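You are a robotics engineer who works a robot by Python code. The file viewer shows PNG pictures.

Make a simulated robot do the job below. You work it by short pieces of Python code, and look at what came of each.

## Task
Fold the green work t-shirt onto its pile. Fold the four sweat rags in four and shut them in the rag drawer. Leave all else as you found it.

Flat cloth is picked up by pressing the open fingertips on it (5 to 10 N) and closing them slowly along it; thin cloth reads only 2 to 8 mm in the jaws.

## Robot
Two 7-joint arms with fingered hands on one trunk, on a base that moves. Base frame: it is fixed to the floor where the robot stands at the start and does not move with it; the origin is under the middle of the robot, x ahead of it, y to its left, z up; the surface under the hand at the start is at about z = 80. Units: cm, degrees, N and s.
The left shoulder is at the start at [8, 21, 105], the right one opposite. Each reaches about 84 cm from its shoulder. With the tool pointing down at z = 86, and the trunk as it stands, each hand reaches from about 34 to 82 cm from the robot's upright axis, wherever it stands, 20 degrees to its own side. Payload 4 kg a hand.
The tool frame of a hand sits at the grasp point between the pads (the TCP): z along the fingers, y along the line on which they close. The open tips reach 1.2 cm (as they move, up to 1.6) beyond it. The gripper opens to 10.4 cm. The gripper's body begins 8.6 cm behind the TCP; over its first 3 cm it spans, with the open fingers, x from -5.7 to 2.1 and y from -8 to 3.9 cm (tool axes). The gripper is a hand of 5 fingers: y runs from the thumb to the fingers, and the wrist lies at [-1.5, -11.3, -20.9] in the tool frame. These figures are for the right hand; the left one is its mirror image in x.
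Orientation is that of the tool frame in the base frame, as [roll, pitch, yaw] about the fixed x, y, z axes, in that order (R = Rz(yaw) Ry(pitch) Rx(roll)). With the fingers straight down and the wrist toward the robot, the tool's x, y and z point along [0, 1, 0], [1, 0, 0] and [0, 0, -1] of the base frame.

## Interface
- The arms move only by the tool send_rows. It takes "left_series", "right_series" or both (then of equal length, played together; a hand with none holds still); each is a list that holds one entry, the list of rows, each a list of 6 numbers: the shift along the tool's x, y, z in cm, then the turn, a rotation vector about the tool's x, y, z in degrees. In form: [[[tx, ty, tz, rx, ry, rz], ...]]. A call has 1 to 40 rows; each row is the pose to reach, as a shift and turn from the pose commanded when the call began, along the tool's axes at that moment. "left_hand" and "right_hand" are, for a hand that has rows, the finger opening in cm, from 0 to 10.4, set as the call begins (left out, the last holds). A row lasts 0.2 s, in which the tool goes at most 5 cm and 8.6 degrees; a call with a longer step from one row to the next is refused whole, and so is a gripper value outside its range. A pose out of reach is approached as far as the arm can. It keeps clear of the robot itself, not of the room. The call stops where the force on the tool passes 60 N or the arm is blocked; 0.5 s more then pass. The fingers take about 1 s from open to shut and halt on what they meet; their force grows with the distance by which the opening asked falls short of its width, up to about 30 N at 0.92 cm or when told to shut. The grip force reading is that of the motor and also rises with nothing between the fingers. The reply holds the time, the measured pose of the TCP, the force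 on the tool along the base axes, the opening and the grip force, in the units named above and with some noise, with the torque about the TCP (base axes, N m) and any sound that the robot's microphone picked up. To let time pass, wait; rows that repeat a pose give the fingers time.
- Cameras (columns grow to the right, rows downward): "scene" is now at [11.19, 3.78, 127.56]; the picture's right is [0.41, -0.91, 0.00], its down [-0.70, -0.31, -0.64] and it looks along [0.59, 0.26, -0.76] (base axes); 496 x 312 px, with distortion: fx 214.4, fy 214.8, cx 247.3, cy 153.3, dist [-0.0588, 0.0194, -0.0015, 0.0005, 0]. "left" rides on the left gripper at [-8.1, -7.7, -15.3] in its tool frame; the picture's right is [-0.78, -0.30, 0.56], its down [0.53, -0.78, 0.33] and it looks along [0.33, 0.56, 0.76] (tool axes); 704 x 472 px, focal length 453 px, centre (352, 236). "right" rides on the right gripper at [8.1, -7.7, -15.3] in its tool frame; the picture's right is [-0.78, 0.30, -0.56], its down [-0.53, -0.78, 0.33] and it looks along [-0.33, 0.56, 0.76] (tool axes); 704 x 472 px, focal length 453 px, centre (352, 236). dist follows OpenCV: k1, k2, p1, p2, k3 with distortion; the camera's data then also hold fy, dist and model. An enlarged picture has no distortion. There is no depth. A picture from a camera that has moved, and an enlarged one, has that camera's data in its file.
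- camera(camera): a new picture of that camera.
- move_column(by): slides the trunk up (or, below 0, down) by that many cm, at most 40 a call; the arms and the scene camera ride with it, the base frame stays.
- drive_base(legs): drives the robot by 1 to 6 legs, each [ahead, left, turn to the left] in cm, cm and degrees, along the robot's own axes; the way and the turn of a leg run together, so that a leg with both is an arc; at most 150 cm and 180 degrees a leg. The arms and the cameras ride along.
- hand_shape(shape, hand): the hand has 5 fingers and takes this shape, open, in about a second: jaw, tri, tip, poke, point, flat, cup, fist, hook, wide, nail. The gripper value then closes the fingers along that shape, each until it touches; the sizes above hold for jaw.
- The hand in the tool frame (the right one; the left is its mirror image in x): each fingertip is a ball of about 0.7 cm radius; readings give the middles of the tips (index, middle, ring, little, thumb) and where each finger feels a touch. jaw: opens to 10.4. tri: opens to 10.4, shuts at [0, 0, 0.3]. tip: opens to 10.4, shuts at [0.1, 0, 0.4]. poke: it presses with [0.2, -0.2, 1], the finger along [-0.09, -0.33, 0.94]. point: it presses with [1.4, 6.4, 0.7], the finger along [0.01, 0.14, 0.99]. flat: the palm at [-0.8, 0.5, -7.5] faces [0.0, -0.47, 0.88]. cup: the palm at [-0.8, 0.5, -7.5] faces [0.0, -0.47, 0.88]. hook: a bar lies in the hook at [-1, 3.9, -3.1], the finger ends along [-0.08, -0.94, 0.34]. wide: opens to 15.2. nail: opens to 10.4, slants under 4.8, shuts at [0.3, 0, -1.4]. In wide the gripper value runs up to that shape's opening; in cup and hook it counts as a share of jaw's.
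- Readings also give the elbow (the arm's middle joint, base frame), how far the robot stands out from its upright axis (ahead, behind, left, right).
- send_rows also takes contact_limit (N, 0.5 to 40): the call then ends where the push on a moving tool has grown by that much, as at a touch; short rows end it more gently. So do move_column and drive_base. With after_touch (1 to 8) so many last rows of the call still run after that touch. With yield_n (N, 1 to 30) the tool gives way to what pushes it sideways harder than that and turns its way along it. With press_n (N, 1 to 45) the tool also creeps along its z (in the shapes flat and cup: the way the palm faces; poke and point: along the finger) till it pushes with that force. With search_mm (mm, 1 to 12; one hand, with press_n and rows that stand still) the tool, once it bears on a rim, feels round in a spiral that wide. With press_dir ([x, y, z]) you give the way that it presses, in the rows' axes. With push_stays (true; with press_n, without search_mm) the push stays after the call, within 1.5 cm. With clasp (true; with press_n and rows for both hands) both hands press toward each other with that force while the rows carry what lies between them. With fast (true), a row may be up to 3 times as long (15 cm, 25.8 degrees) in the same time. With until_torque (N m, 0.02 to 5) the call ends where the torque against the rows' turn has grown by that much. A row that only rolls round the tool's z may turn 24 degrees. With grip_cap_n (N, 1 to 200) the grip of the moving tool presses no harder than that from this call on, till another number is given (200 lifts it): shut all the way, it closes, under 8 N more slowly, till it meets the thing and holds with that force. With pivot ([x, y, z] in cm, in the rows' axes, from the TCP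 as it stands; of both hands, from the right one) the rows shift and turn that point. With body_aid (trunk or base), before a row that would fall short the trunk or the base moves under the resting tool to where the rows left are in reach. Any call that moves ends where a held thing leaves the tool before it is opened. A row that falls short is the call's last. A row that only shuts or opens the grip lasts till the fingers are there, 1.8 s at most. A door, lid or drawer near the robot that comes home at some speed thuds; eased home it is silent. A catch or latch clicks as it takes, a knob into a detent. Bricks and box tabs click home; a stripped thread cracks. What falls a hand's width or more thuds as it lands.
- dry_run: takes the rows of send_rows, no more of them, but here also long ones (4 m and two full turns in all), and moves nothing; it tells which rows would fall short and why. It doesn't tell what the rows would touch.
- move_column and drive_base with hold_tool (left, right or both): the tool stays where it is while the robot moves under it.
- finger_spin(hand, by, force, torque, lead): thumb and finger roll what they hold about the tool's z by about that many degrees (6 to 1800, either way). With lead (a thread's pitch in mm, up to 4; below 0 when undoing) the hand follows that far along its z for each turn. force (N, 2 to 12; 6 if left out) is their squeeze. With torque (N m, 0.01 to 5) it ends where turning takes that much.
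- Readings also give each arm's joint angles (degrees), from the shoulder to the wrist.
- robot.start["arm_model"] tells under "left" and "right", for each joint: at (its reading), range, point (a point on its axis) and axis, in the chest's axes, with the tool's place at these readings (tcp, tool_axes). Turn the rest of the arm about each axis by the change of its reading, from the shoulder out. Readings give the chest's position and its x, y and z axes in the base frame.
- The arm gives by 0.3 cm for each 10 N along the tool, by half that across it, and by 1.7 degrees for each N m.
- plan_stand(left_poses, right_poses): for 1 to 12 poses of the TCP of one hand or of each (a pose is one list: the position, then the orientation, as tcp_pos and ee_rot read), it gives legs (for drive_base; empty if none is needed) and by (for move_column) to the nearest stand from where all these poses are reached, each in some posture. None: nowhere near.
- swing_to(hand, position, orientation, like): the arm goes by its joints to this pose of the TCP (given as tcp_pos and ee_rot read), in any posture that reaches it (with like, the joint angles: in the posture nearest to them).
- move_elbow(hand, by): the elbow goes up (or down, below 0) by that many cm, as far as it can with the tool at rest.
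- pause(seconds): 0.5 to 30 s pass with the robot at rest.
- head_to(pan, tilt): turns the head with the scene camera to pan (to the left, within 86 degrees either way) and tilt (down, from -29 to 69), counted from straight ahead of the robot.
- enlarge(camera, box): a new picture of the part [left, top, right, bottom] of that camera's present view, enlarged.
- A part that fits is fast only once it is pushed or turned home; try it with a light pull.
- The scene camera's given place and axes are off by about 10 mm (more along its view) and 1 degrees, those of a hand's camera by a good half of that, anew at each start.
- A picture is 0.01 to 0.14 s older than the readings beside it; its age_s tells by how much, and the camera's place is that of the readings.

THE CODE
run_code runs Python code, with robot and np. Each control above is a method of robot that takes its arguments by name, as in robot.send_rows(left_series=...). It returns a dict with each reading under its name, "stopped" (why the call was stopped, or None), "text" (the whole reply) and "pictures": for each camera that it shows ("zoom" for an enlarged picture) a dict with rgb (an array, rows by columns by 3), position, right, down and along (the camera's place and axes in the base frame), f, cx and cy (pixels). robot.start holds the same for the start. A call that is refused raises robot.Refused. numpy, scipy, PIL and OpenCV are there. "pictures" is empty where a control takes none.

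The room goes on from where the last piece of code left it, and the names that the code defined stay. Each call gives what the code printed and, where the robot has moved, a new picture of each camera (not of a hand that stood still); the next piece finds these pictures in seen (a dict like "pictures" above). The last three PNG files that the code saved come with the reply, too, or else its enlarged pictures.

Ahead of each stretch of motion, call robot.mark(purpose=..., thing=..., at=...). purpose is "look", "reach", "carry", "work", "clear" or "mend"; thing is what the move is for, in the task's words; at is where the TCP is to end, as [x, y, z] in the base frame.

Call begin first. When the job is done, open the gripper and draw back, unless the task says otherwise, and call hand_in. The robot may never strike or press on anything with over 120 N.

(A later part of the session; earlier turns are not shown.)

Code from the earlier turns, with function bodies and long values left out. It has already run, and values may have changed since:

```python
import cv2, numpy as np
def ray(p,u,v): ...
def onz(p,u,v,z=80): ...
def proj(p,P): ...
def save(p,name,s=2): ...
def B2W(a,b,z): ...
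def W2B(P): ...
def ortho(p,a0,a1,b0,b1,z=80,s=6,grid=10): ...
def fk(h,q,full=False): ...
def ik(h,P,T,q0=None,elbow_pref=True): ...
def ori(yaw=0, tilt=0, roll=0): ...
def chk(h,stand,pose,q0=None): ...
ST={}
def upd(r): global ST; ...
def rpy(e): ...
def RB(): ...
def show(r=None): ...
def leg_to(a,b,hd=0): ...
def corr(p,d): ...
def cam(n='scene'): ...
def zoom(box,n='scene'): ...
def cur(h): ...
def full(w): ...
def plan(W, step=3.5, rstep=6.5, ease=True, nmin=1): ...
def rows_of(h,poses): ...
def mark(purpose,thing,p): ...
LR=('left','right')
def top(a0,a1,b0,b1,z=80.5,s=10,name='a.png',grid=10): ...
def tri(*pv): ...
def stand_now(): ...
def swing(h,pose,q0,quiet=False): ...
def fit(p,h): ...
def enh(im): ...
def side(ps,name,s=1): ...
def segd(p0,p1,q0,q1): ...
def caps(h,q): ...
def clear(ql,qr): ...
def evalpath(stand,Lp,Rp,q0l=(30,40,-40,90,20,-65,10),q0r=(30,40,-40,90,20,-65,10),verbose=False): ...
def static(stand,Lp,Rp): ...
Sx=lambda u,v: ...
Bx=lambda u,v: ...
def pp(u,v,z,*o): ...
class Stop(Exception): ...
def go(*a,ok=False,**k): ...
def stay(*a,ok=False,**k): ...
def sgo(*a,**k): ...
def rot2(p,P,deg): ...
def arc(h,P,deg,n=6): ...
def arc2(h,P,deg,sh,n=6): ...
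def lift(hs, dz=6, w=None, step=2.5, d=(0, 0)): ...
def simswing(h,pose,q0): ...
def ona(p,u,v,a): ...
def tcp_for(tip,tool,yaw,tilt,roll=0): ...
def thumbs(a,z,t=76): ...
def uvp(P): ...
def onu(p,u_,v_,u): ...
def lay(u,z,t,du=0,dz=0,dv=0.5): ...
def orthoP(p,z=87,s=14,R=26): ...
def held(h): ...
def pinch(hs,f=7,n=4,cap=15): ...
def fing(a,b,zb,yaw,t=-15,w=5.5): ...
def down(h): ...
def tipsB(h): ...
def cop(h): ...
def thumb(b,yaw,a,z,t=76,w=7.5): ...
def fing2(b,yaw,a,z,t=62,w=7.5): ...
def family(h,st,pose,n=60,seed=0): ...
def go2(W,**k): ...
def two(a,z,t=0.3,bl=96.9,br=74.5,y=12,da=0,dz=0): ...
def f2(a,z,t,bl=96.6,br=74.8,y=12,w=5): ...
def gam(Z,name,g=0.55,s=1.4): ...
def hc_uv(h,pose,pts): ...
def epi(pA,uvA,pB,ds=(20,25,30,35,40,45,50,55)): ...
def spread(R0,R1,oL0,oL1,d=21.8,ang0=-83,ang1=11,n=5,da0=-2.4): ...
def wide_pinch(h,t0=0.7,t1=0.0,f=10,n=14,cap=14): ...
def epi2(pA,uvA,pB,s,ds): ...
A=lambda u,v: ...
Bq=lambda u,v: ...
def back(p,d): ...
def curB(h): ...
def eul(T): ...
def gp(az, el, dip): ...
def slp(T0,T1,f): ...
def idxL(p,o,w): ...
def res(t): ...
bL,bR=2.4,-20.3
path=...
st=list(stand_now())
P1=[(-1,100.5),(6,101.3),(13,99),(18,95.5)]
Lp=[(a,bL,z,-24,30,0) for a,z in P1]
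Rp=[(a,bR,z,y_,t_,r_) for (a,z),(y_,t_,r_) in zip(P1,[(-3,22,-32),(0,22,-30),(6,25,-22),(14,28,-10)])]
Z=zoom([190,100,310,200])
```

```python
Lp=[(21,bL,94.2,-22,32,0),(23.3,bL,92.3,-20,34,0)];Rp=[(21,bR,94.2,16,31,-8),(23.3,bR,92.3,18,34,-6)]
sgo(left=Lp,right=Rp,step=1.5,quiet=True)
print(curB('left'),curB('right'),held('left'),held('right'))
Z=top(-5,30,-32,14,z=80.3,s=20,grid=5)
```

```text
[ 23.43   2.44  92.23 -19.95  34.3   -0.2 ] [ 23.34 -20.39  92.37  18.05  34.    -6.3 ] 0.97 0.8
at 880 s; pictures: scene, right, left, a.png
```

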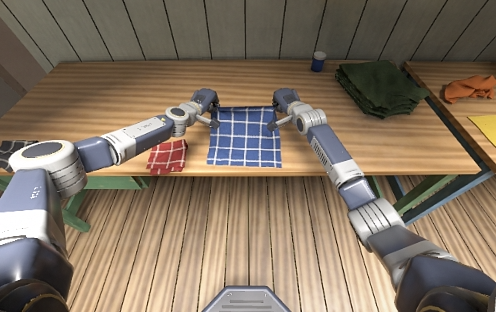

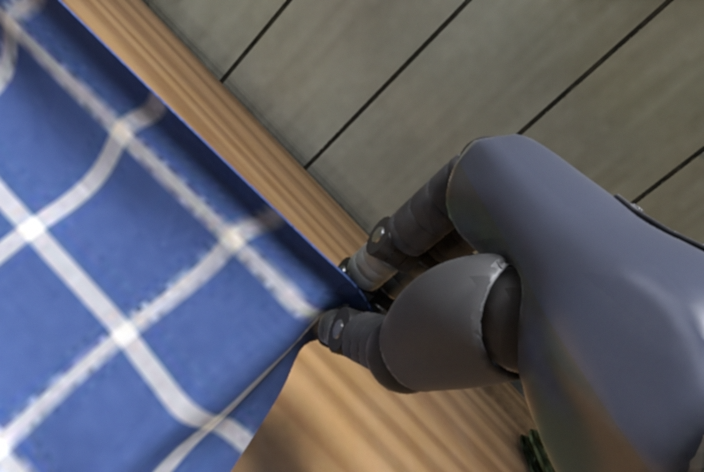

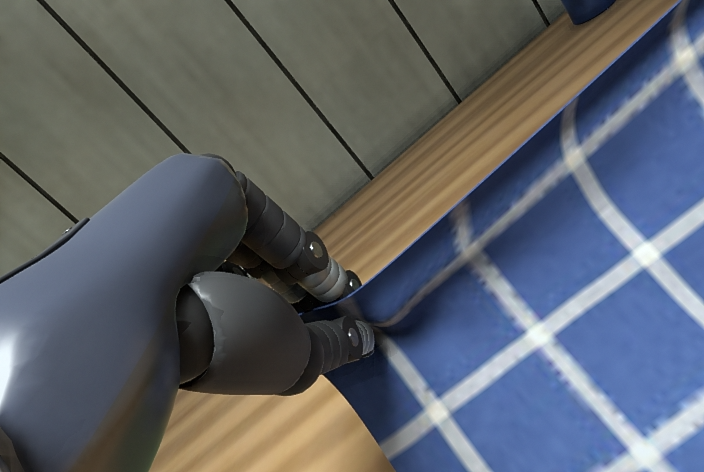

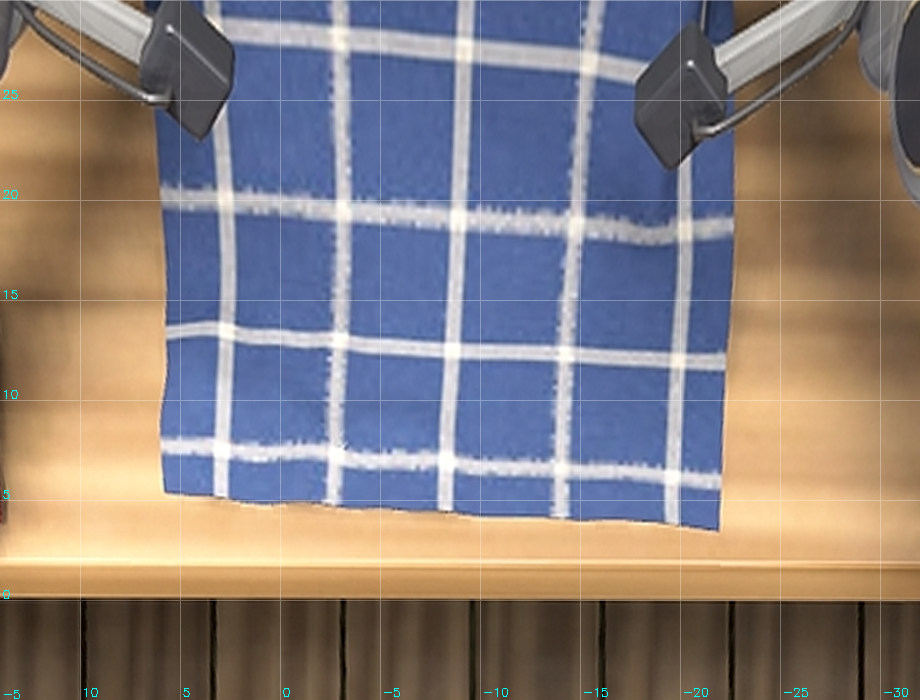

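```python
P2=[(22.6,92.0,35,0),(18.3,91.3,38,.5),(13.3,88.3,41,1),(9.8,85,44,1),(8.3,82.5,46,1)]
Lp=[(a,bL+.5*k,z,-18,t,0) for a,z,t,k in P2];Rp=[(a-1.3*k,bR+.5*k,z,16,t,-8) for a,z,t,k in P2]
mark('work','blue sweat rag',Lp[-1])
sgo(left=Lp,right=Rp,step=2,quiet=True)
print(curB('left'),curB('right'),held('left'),held('right'))
Z=top(-5,30,-32,14,z=80.8,s=20,grid=5)
```

```text
[  8.31   2.96  82.54 -18.15  46.     0.1 ] [  7.01 -19.7   82.52  16.05  45.9   -7.7 ] 0.9 0.93
at 883 s; pictures: scene, right, left, a.png
```

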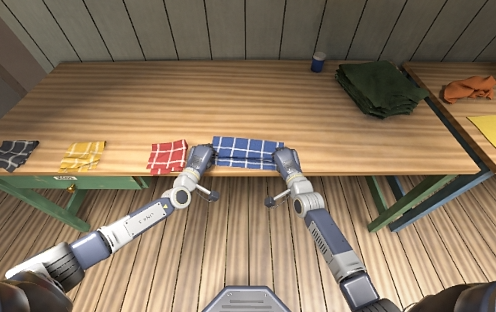

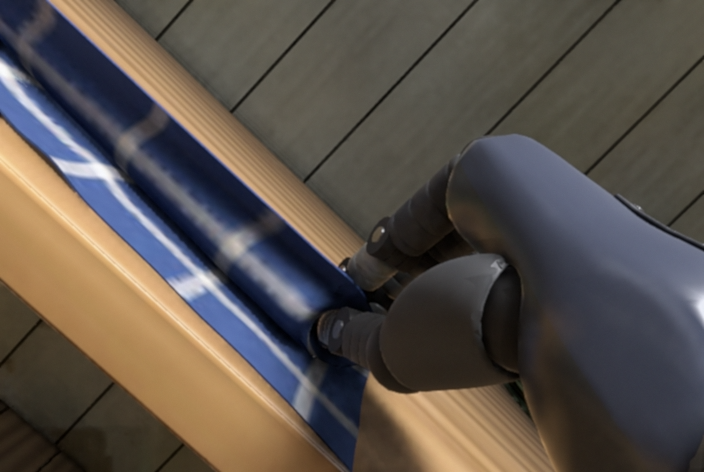

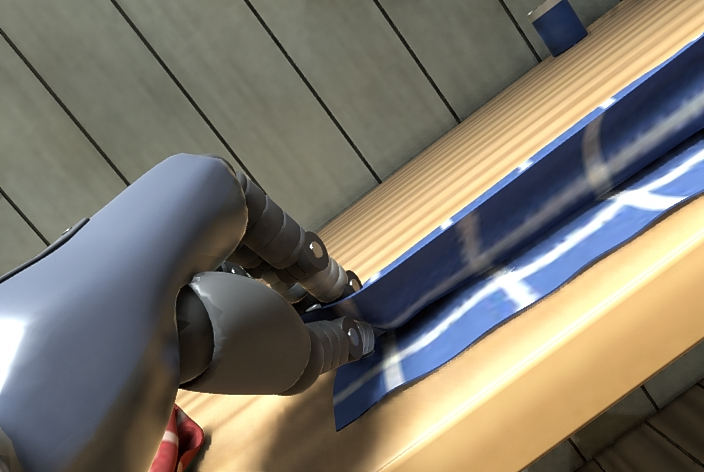

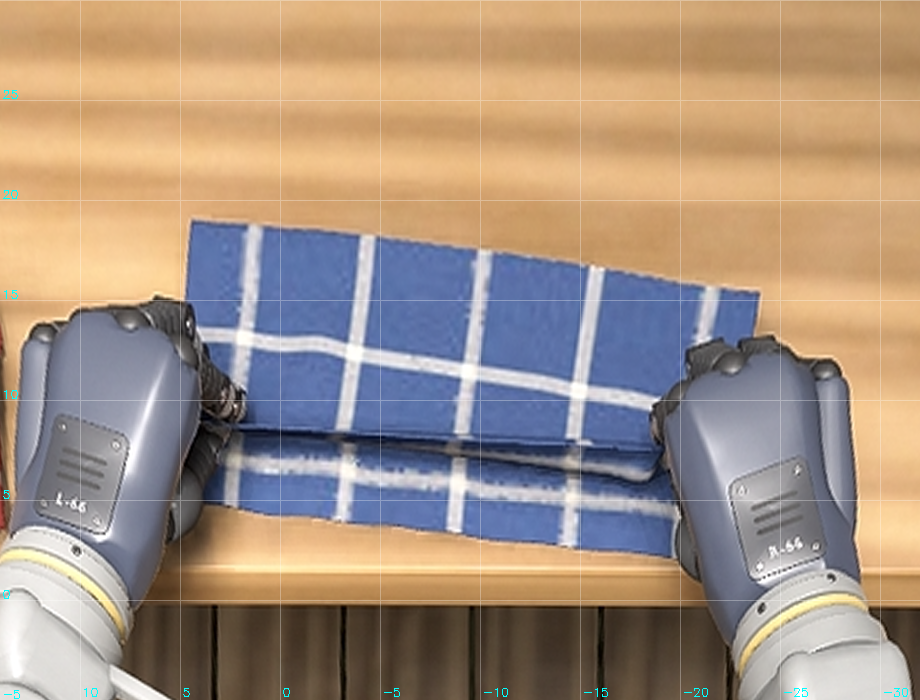

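```python
sgo(left=[(8.0,2.9,82.3,-18,50,0)],right=[(5.5,-19.9,82.3,16,50,-8)],step=1,quiet=True)
mark('clear','blue sweat rag',(-3,3,86))
stay(LR,3,w=3,quiet=True,ok=True)
sgo(left=[(4.5,3.6,83.2,-18,50,0),(0,5,84.5,-18,48,0),(-3,7,88,-18,42,0)],right=[(2,-20.6,83.2,16,50,-6),(-2.5,-22,84.5,16,48,-3),(-5,-24,88,16,42,0)],step=1.8,quiet=True,ok=True)
print(curB('left'),curB('right'))
Z=top(-5,30,-32,14,z=80.6,s=20,grid=5)
```

```text
[ -3.03   6.99  87.81 -17.85  42.    -0.1 ] [ -5.06 -23.91  87.9   16.35  42.1    0.  ]
at 889 s; pictures: scene, right, left, a.png
```

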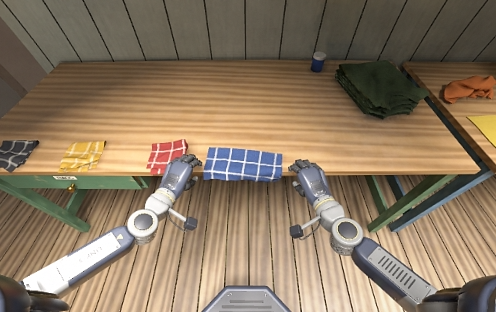

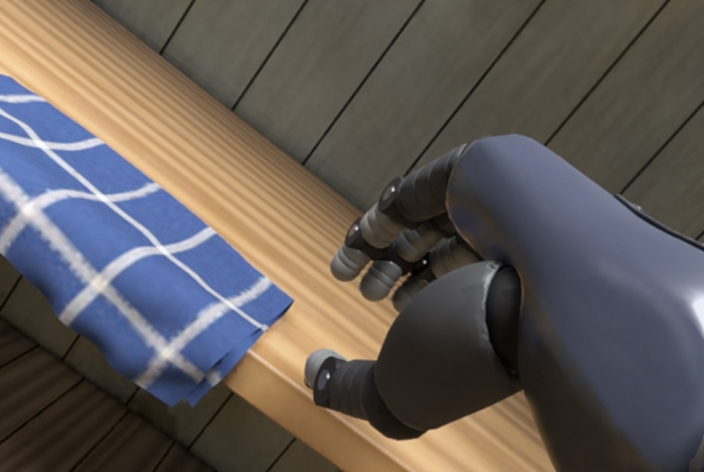

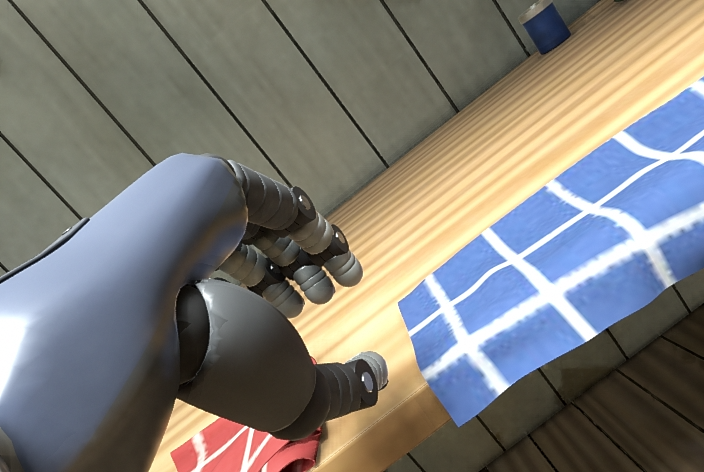

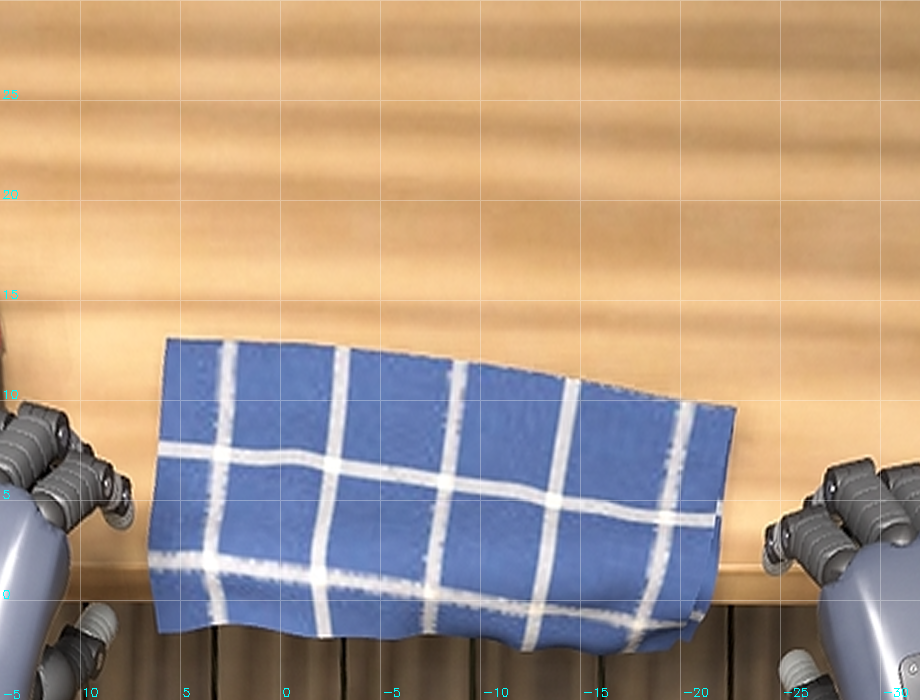

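```python
Z=top(-5,20,-28,10,z=80.6,s=24,grid=5)
for a0 in(-52.6,-46,-42):
    st=(a0,-8.7,0,122.6)
    Rp=[(5,-8.3,88,83,0,0),(5,-8.3,81,83,0.8,0),(11,-8.3,81,90,0.8,0),(8,-8.3,94,90,0,0),(0,-8.3,94,45,0,0),(-4.5,-8.3,88.5,5,0,0),(5,-8.3,84.6,5,-5,0),(14,-8.3,83,5,-22,0),(20,-8.3,86,5,-5,0)]
    print(a0,evalpath(st,None,Rp,q0r=ST['right_joint angles']))
```

```text
-52.6 [ 1.4  0.  99.   6.2]
-46 [ 0.  26.8 99.   6.2]
-42 [ 0.  20.8 99.   6.2]
at 889 s; pictures: a.png
```

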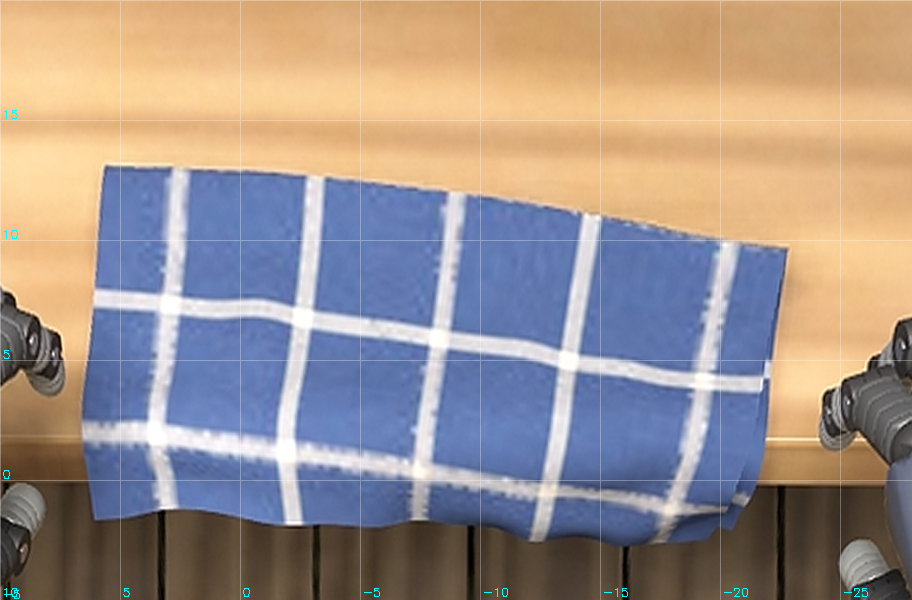

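```python
mark('mend','blue sweat rag',(4.4,-8.1,81))
sgo(left=[(-7,14,95,-18,36,0),(-16,24,100,-15,30,0)],right=[(-5,-20,93,40,28,0),(-2.6,-8.1,90,83,0.8,0)],rh=8,step=3.5,rstep=7.5,quiet=True,ok=True)
upd(robot.drive_base(legs=[[7,0,0]]))
print(stand_now(),curB('right'))
sgo(right=[(4.4,-8.1,82.4,83,0.8,0)],step=2.5,quiet=True)
print(tipsB('right'))
Z=top(-5,20,-28,10,z=80.6,s=24,grid=5)
```

```text
Traceback (most recent call last):
  File "code255", line 3, in <module>
    sgo(left=[(-7,14,95,-18,36,0),(-16,24,100,-15,30,0)],right=[(-5,-20,93,40,28,0),(-2.6,-8.1,90,83,0.8,0)],rh=8,step=3.5,rstep=7.5,quiet=True,ok=True)
    ~~~^^^^^^^^^^^^^^^^^^^^^^^^^^^^^^^^^^^^^^^^^^^^^^^^^^^^^^^^^^^^^^^^^^^^^^^^^^^^^^^^^^^^^^^^^^^^^^^^^^^^^^^^^^^^^^^^^^^^^^^^^^^^^^^^^^^^^^^^^^^^^^^^^
  File "code47", line 17, in sgo
    if 'every row' not in d['text']: raise Stop(d['text'].split('\n')[0]+' / '+d['text'].split('\n')[1][:300])
                                     ^^^^^^^^^^^^^^^^^^^^^^^^^^^^^^^^^^^^^^^^^^^^^^^^^^^^^^^^^^^^^^^^^^^^^^^^^
Stop: left hand would fall short: row 11, 12, 13 (row 11: the arm would meet the robot's body; short by 0.8 cm and 0.0 degrees; another posture of the arm reaches the last pose; with body_aid the robot looks for a place from which the rows are in reach) / left fingertips at the last pose, as now bent (base frame): [[14.4, 29.4, 100.7], [14.3, 31.1, 100.8], [14.0, 32.7, 101.1], [13.5, 34.3, 102.3], [10.4, 29.7, 98.6]]
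at 889 s; pictures: scene
```

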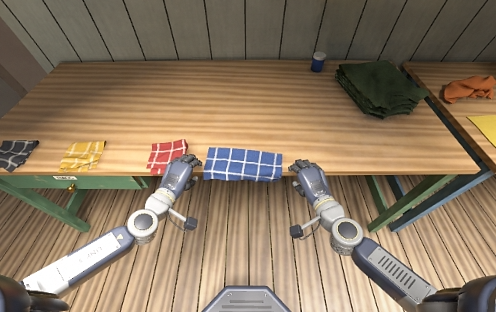

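```python
print(ST['left_joint angles'],ST['left_elbow'])
sgo(left=[(-4,14,94,-18,36,0),(-6,25,98,-15,30,0)],right=[(-5,-20,93,40,28,0),(-2.6,-8.1,90,83,0.8,0)],rh=8,step=3.5,rstep=7.5,quiet=True,ok=True)
upd(robot.drive_base(legs=[[7,0,0]]))
print(stand_now(),curB('right'))
sgo(right=[(4.4,-8.1,82.4,83,0.8,0)],step=2.5,quiet=True)
print(tipsB('right'),ST['left_joint angles'])
Z=top(-5,20,-28,10,z=80.6,s=24,grid=5)
```

```text
[87.0, 48.1, -129.8, 103.4, -67.0, -23.9, 110.0] [-18.87, 30.88, 103.61]
(np.float64(-45.46612015517847), np.float64(-8.835519367144496), np.float64(-0.4499999999999993), np.float64(122.58)) [ 4.45 -8.22 89.95 82.65  0.9   0.3 ]
[[  4.4  -3.3  82. ]
 [  6.1  -3.5  81.9]
 [  7.7  -3.6  82.4]
 [  9.2  -3.9  83.8]
 [  3.8 -12.8  81.9]] [99.5, 87.2, -116.7, 112.2, -34.4, -1.1, 111.3]
at 895 s; pictures: scene, right, left, a.png
```

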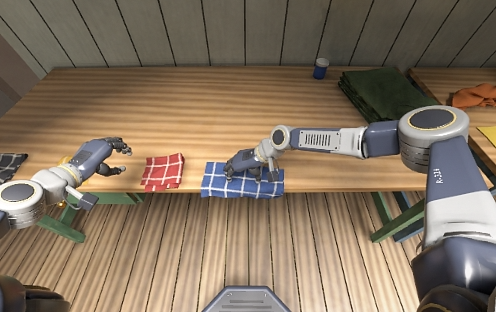

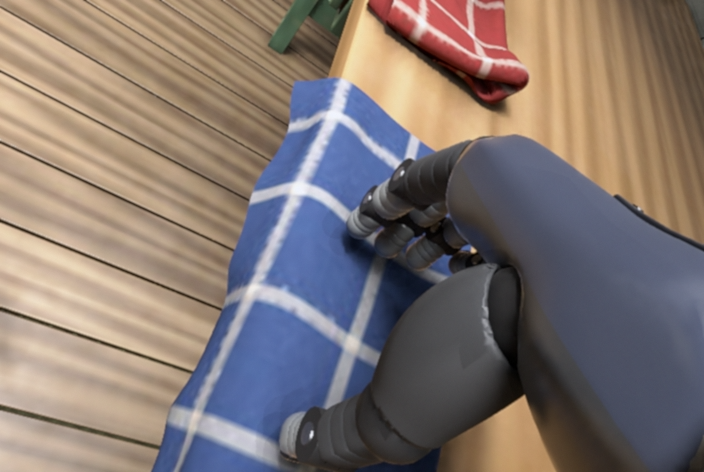

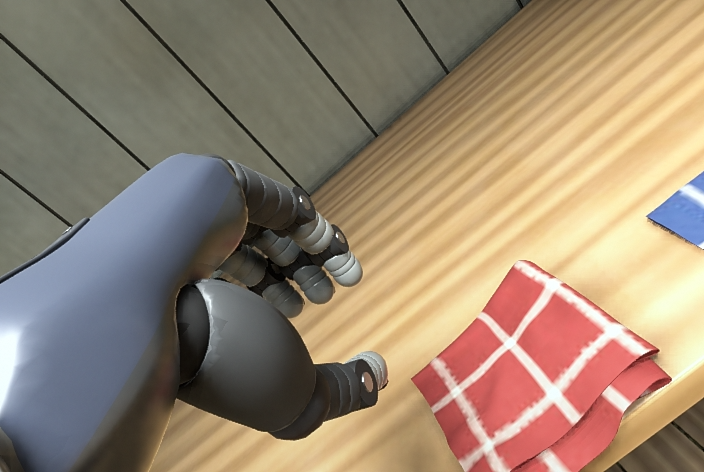

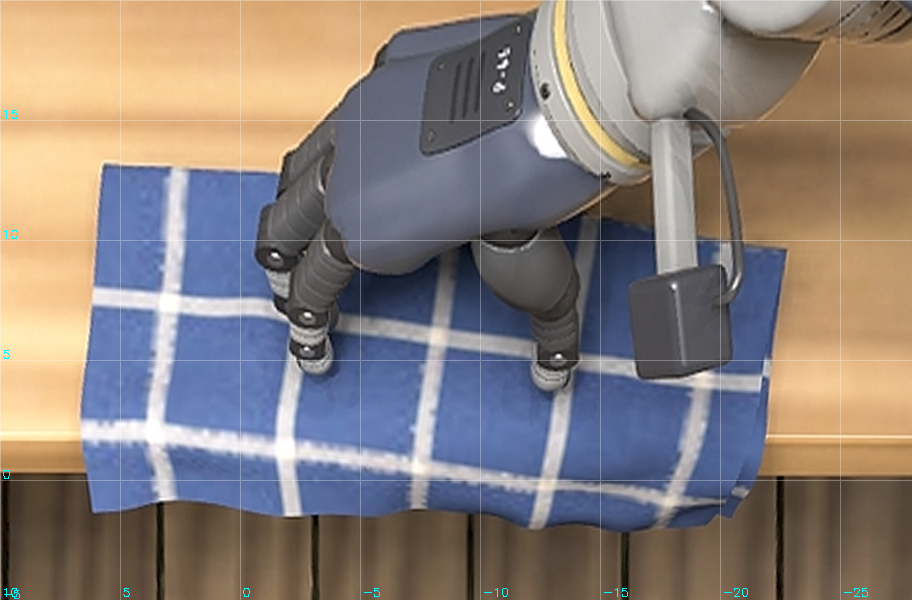

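```python
mark('mend','blue sweat rag',(10.8,-8.1,81))
go(right=[(4.4,-8.1,81.6,83,0.8,0)],step=1,quiet=True)
stay(['right'],4,press_n=6,quiet=True);print(curB('right'),cop('right'))
c=curB('right')
go(right=[(10.8,-8.1,c[2],90,0.8,0)],step=1.0,press_n=6,quiet=True)
print(curB('right'),cop('right'))
Z=top(-5,25,-28,10,z=80.6,s=24,grid=5)
```

```text
[ 4.45 -8.1  80.91 83.05  0.7  -0.2 ] (array([-0.6, -1.1]), np.float64(7.2))
[10.65 -8.04 81.09 89.55  0.9  -0.1 ] (array([ 0.8, -4.8]), np.float64(5.8))
at 900 s; pictures: scene, right, a.png
```

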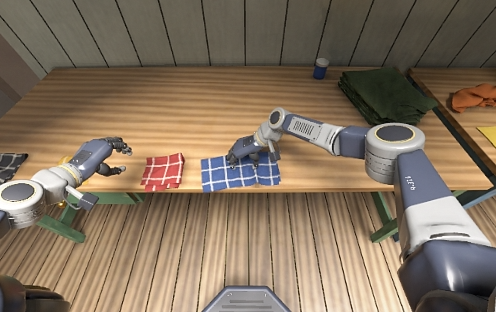

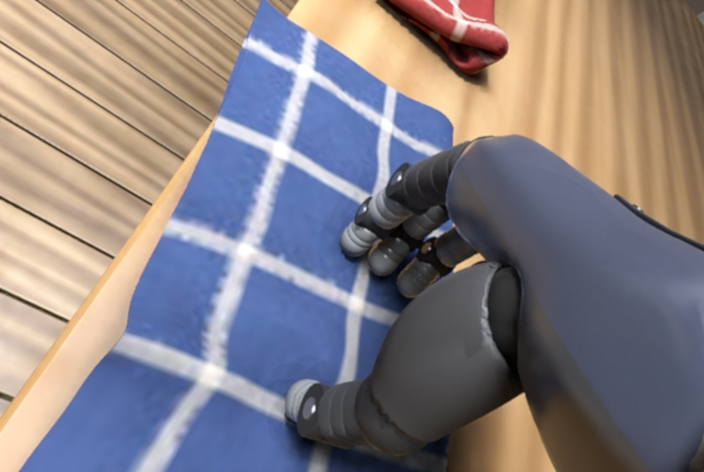

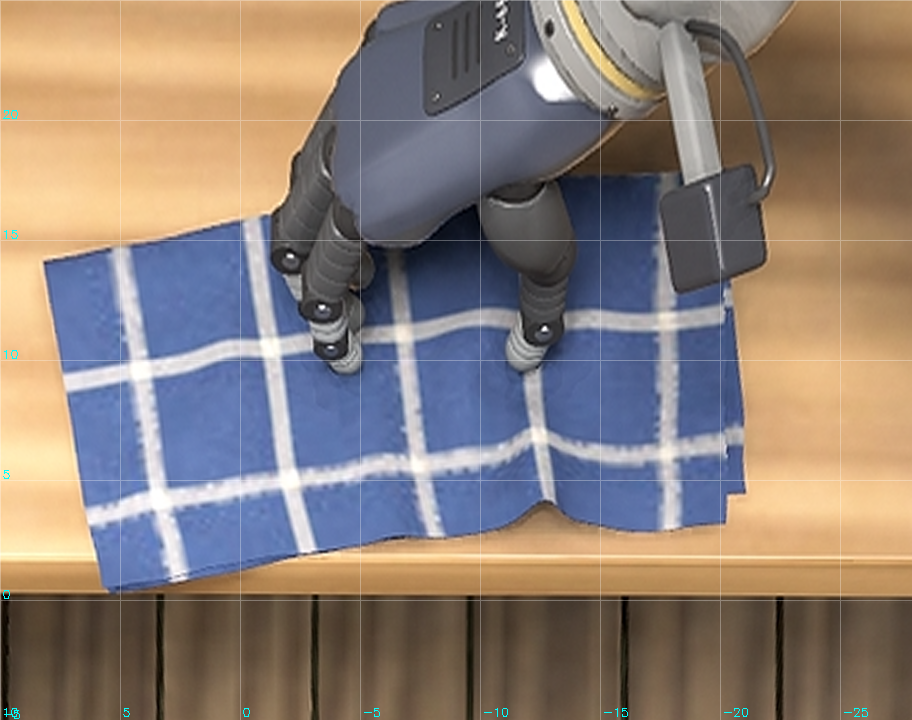

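```python
mark('reach','blue sweat rag',(9.7,-5.9,81))
lift(['right'],1.3,step=1.3)
go(right=[(9.7,-5.9,82.2,97,0.9,0),(9.7,-5.9,81.6,97,0.9,0)],rh=8,step=1.2,quiet=True,ok=True)
stay(['right'],5,press_n=10,quiet=True);print(curB('right'),cop('right'),tipsB('right'))
Z=top(-5,25,-28,10,z=80.6,s=24,grid=5)
```

```text
[ 9.7  -5.95 80.96 97.05  0.8  -0.2 ] (array([-0.9, -0.2]), np.float64(10.0)) [[  8.6  -1.4  80.7]
 [ 10.2  -1.1  80.6]
 [ 11.8  -0.9  81.1]
 [ 13.3  -0.6  82.5]
 [ 10.3 -10.8  80.6]]
at 904 s; pictures: scene, right, a.png
```

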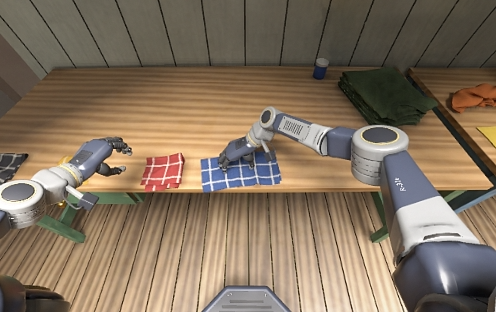

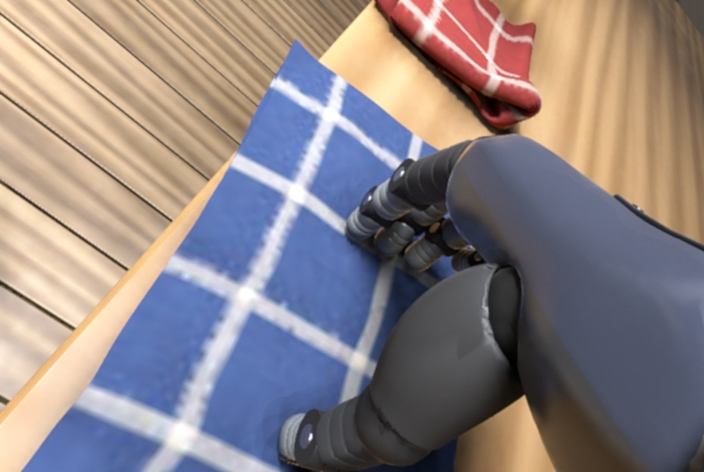

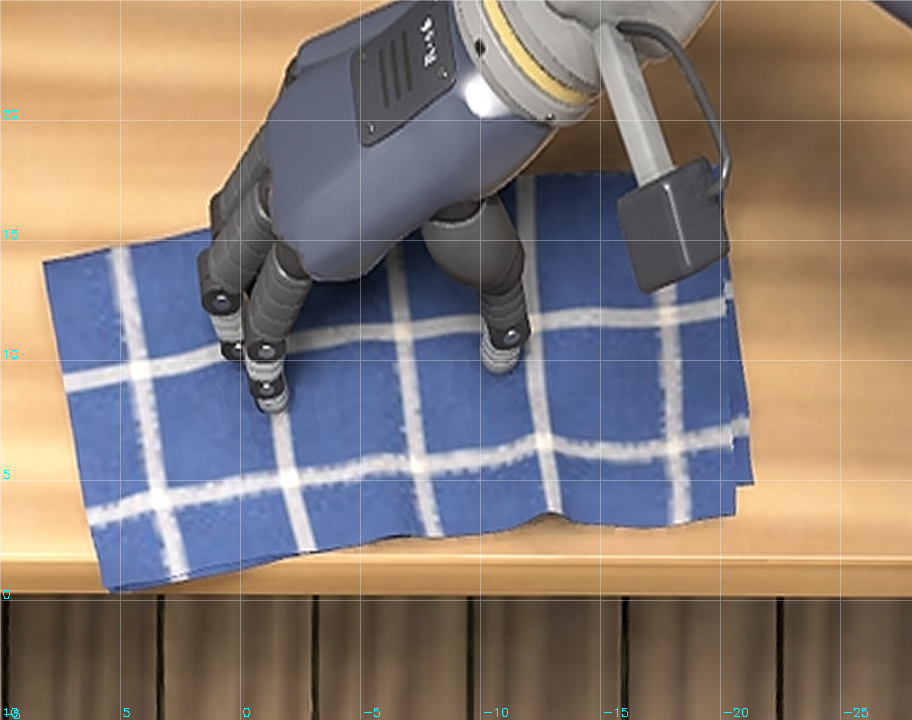

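```python
mark('work','blue sweat rag',(9.7,-5.9,94))
wide_pinch('right',t0=0.8,t1=0)
lift(['right'],4,step=1.3)
print(held('right'),curB('right'))
Z=zoom([190,120,300,200]);save(Z,'a.png',2)
```

```text
None gap 5.67 0.0 (array([-0.1,  1.6]), np.float64(10.1))
  more 3.64
  more 1.9
gap 1.79 14.3
1.7 [ 9.54 -6.04 84.54 96.95 -0.1   0.3 ]
at 912 s; pictures: scene, right, a.png
```

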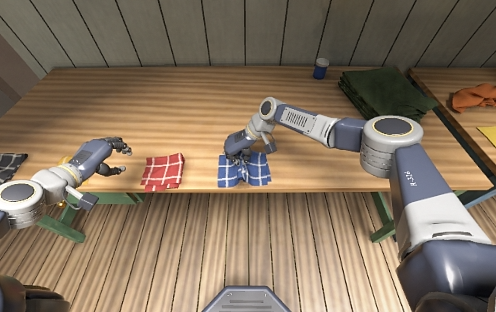

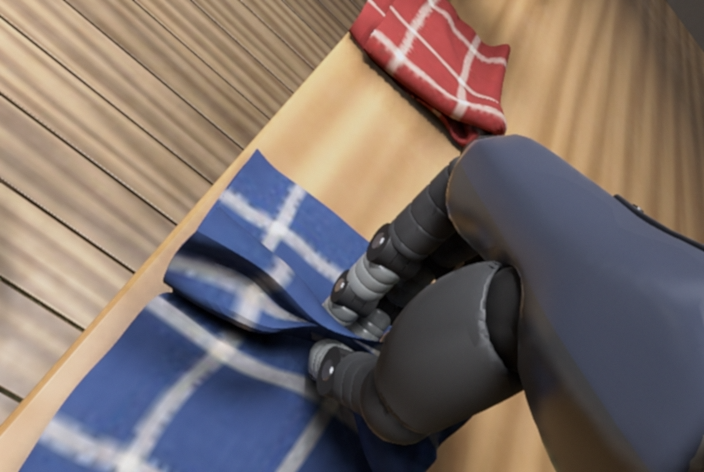

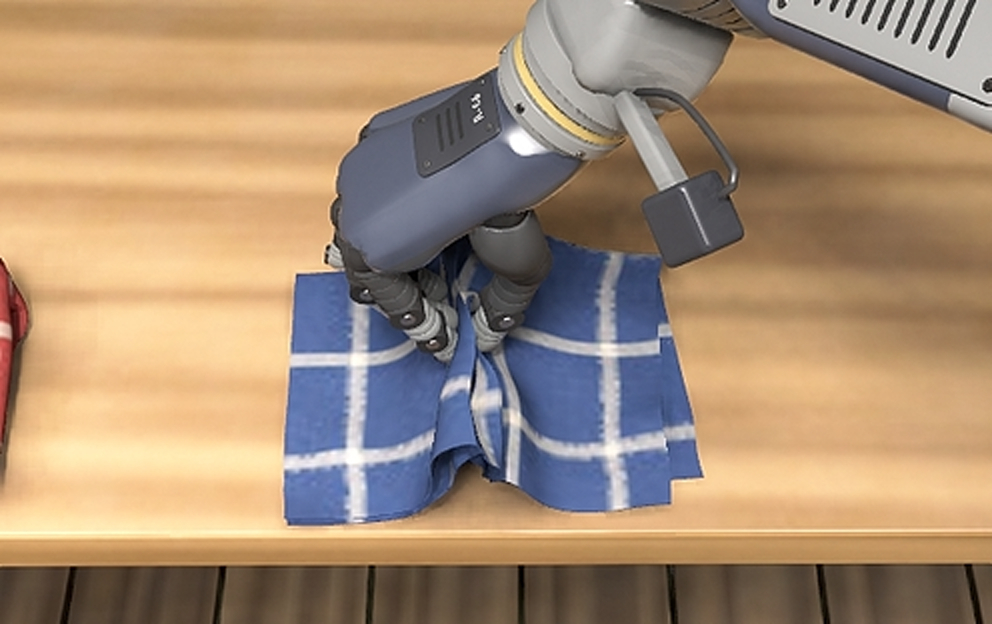

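```python
sgo(right=[(9,-6,93.5,97,0,0),(3,-7,94,60,0,0),(-4.5,-8,91.5,10,0,0),(-4.5,-8,88.8,2,0,0)],step=2.5,rstep=7,quiet=True)
print(held('right'),curB('right'))
Z=zoom([200,130,310,230]);pr=cam('right');side([pr,Z],'a.png',1.2)
```

```text
1.57 [-4.34 -8.09 88.81  2.25 -0.1  -0.2 ]
x offsets [   0  704 1200]
at 920 s; pictures: scene, right, a.png
```

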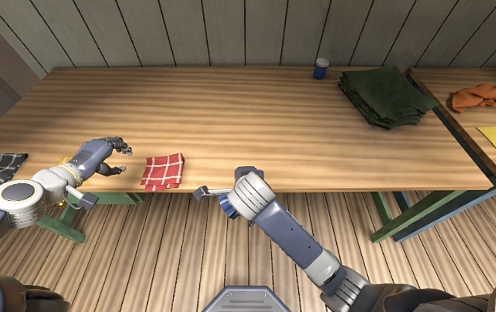

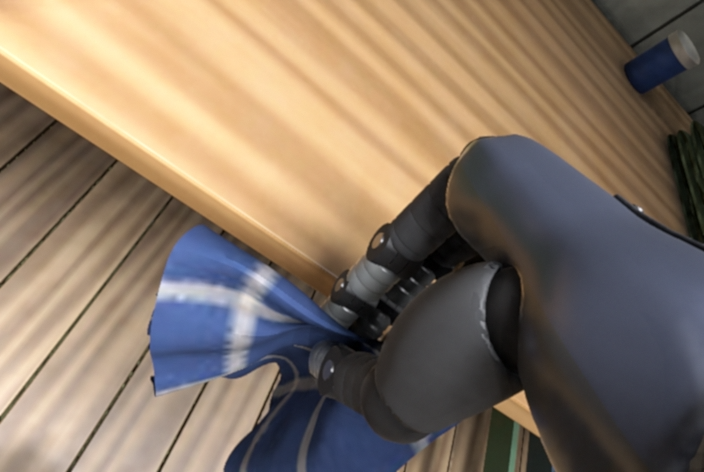

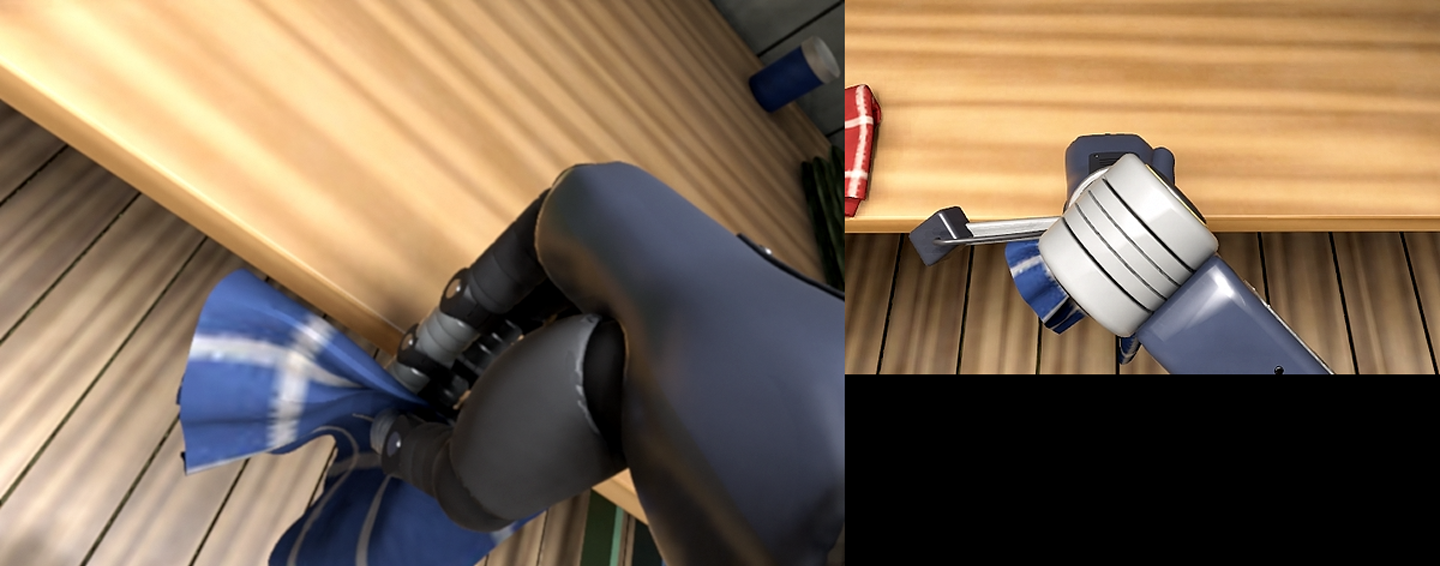

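```python
mark('work','blue sweat rag',(15.5,-8,83))
sgo(right=[(0.5,-8,86.8,2,-3,0),(5,-8,84.6,2,-9,0),(10,-8,83.3,2,-15,0),(15.5,-8,83,2,-20,0)],step=1.6,quiet=True)
print(held('right'),curB('right'))
Z=zoom([200,130,310,210]);pr=cam('right');side([pr,Z],'a.png',1.2)
```

```text
1.56 [ 15.54  -7.78  82.97   1.95 -19.5    0.2 ]
x offsets [   0  704 1200]
at 924 s; pictures: scene, right, a.png
```

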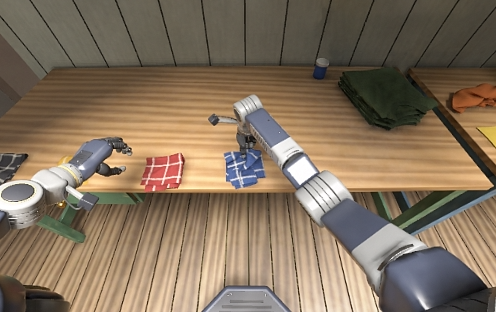

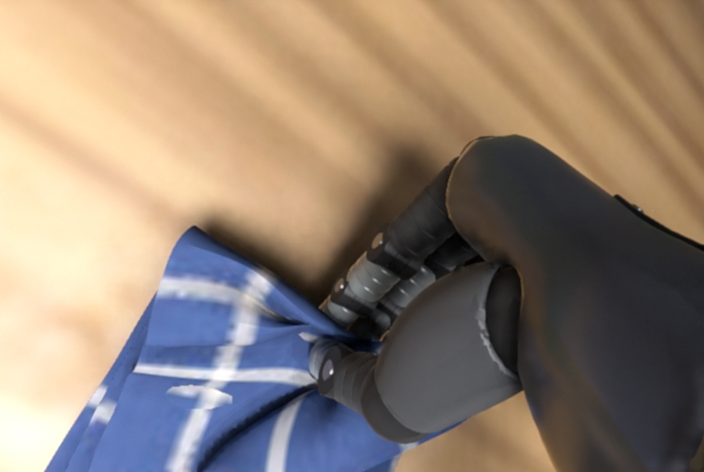

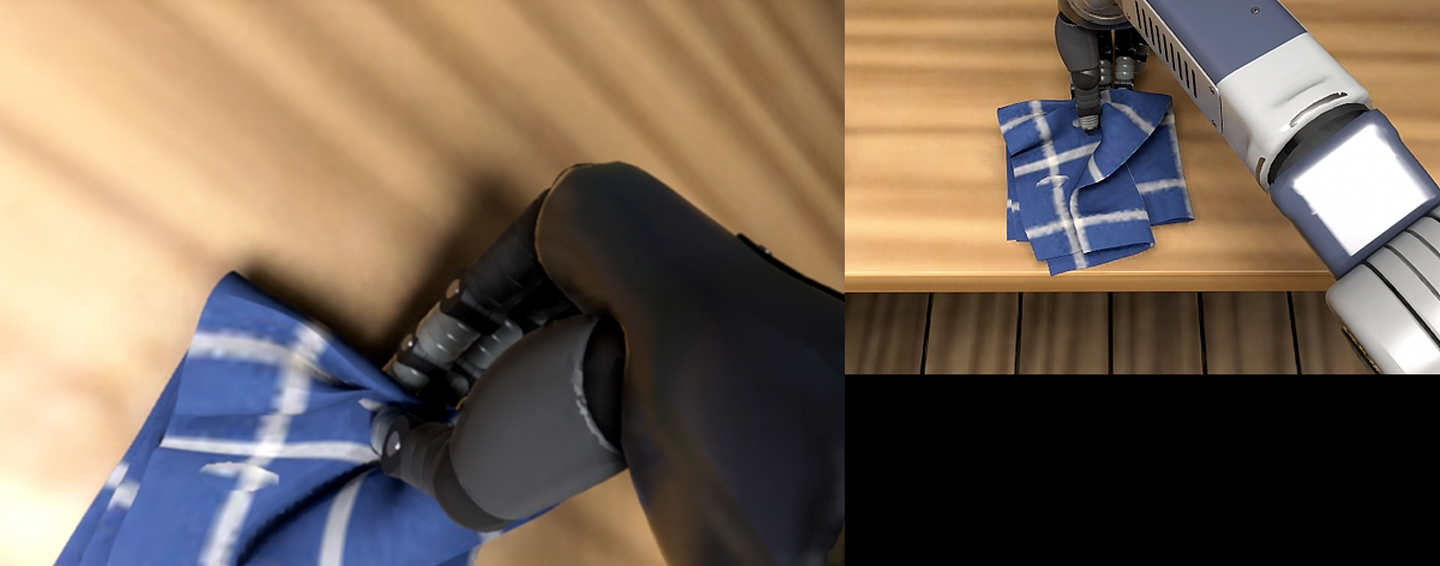

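```python
Z=zoom([215,143,275,195]);gam(Z,'b.png',0.8,2)
Z=top(-2,24,-22,6,z=81,s=32,grid=5)
```

```text
at 924 s; pictures: b.png, a.png
```

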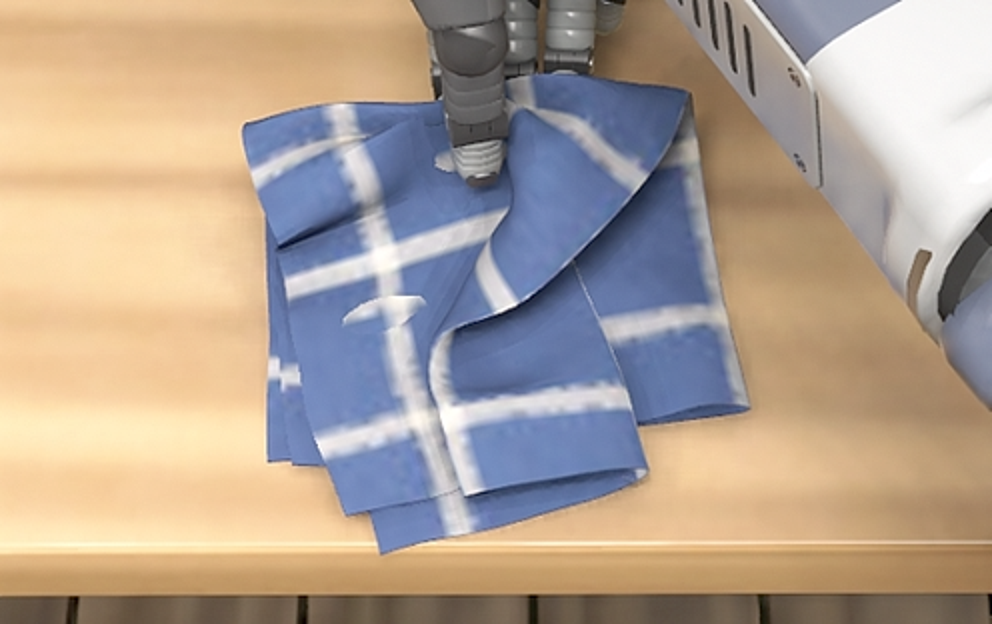

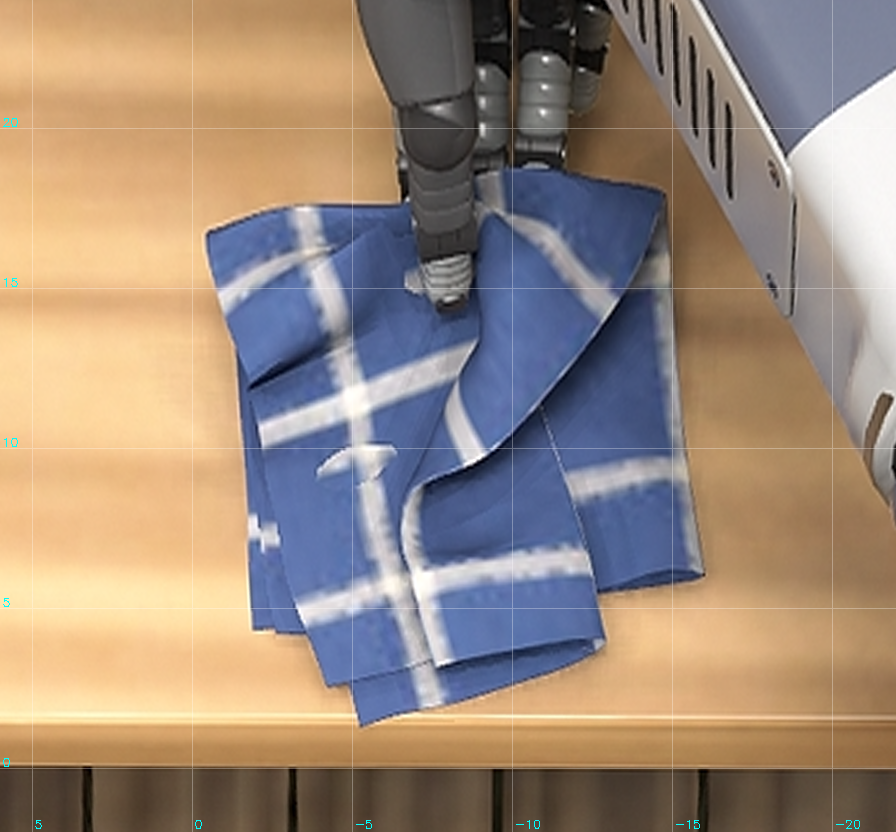

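```python
mark('clear','blue sweat rag',(18.5,-7,84))
stay(['right'],3,w=3.5,quiet=True,ok=True)
sgo(right=[(17.5,-7.5,83.3,2,-12,0),(19,-7,84.5,2,-2,0)],step=1.3,quiet=True,ok=True)
Z=zoom([215,143,275,195]);gam(Z,'b.png',0.8,2)
Z=top(-2,24,-22,6,z=81,s=32,grid=5)
```

```text
at 927 s; pictures: scene, right, b.png, a.png
```

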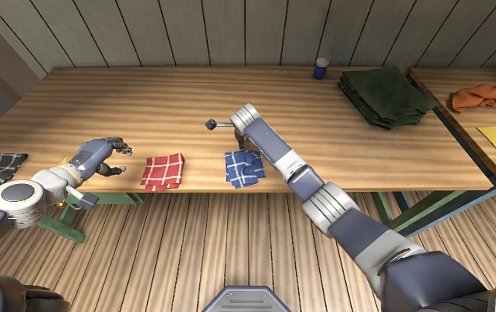

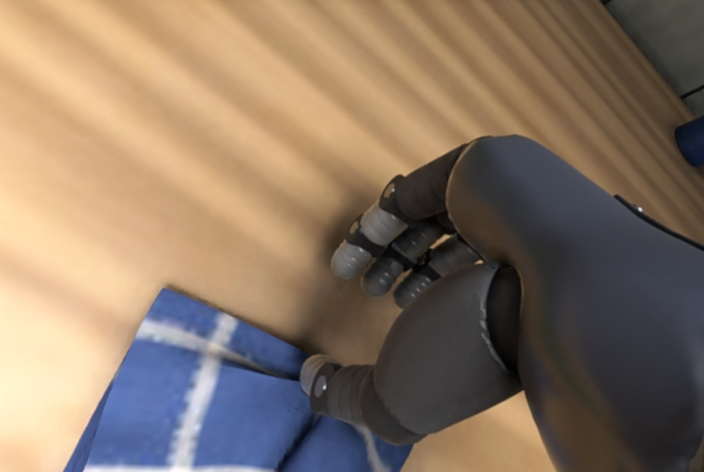

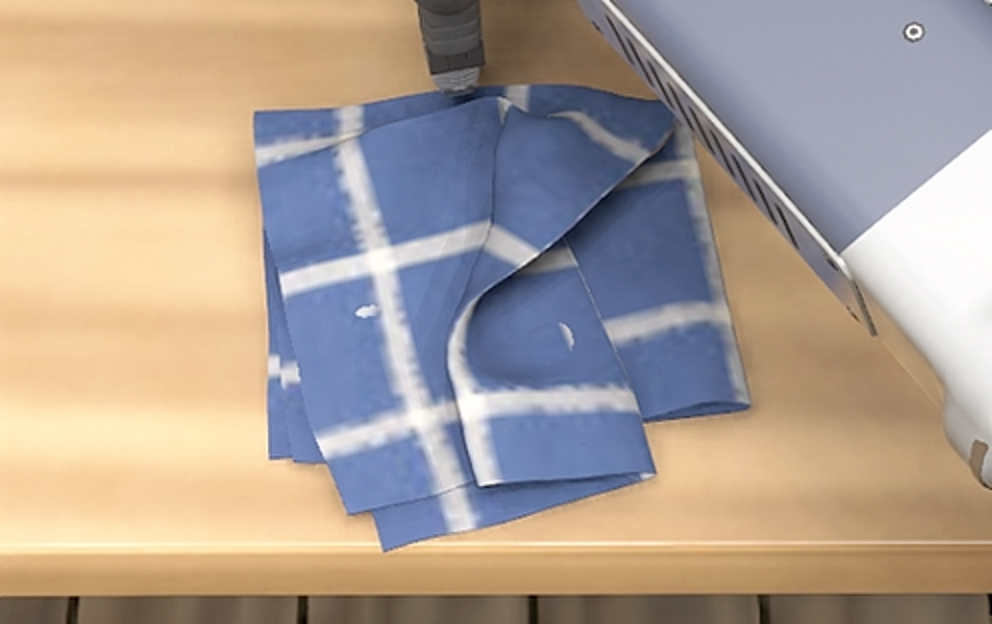

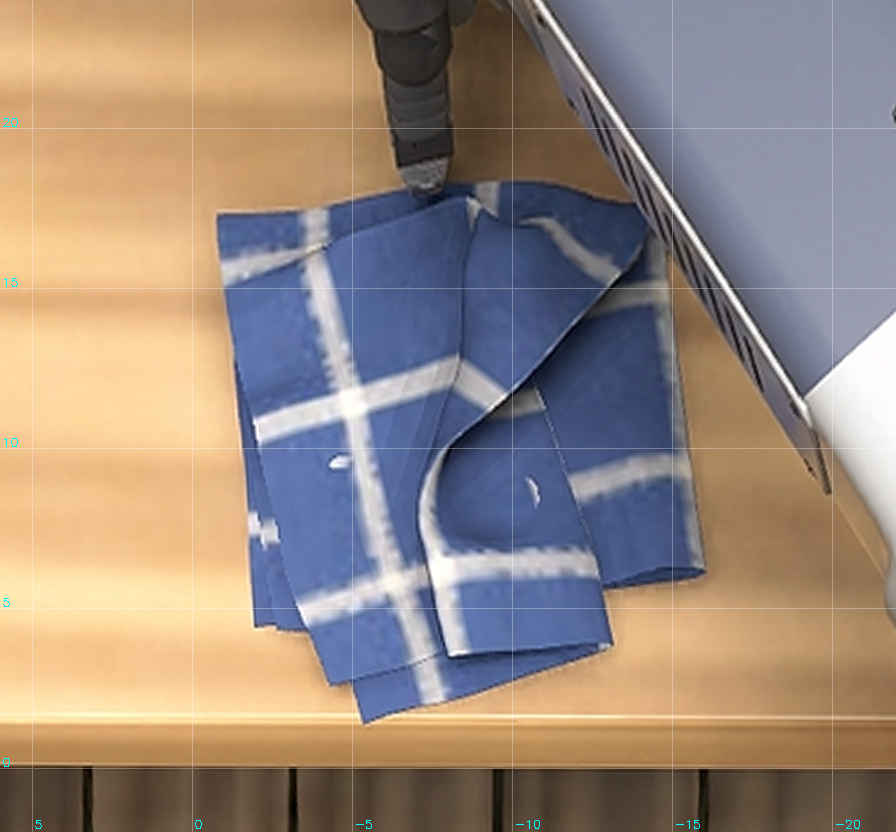

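```python
def thR(a,b,z,yaw=0,t=8,w=9): return (*(np.array((a,b,z),float)-ori(yaw,t,0)@np.array([0,-(w/2+0.75),0.22])),yaw,t,0)
mark('mend','blue sweat rag',thR(5.8,-17,82.2))
sgo(right=[thR(11,-5.2,84.8),thR(8,-5.0,82.2),thR(7.4,-9,82.15),thR(6.4,-13,82.2),thR(5.8,-17,82.2),thR(5.8,-19.5,84)],rh=9,step=1.3,quiet=True,ok=True)
Z=top(-2,24,-24,6,z=81,s=32,grid=5)
```

```text
at 931 s; pictures: scene, right, a.png
```

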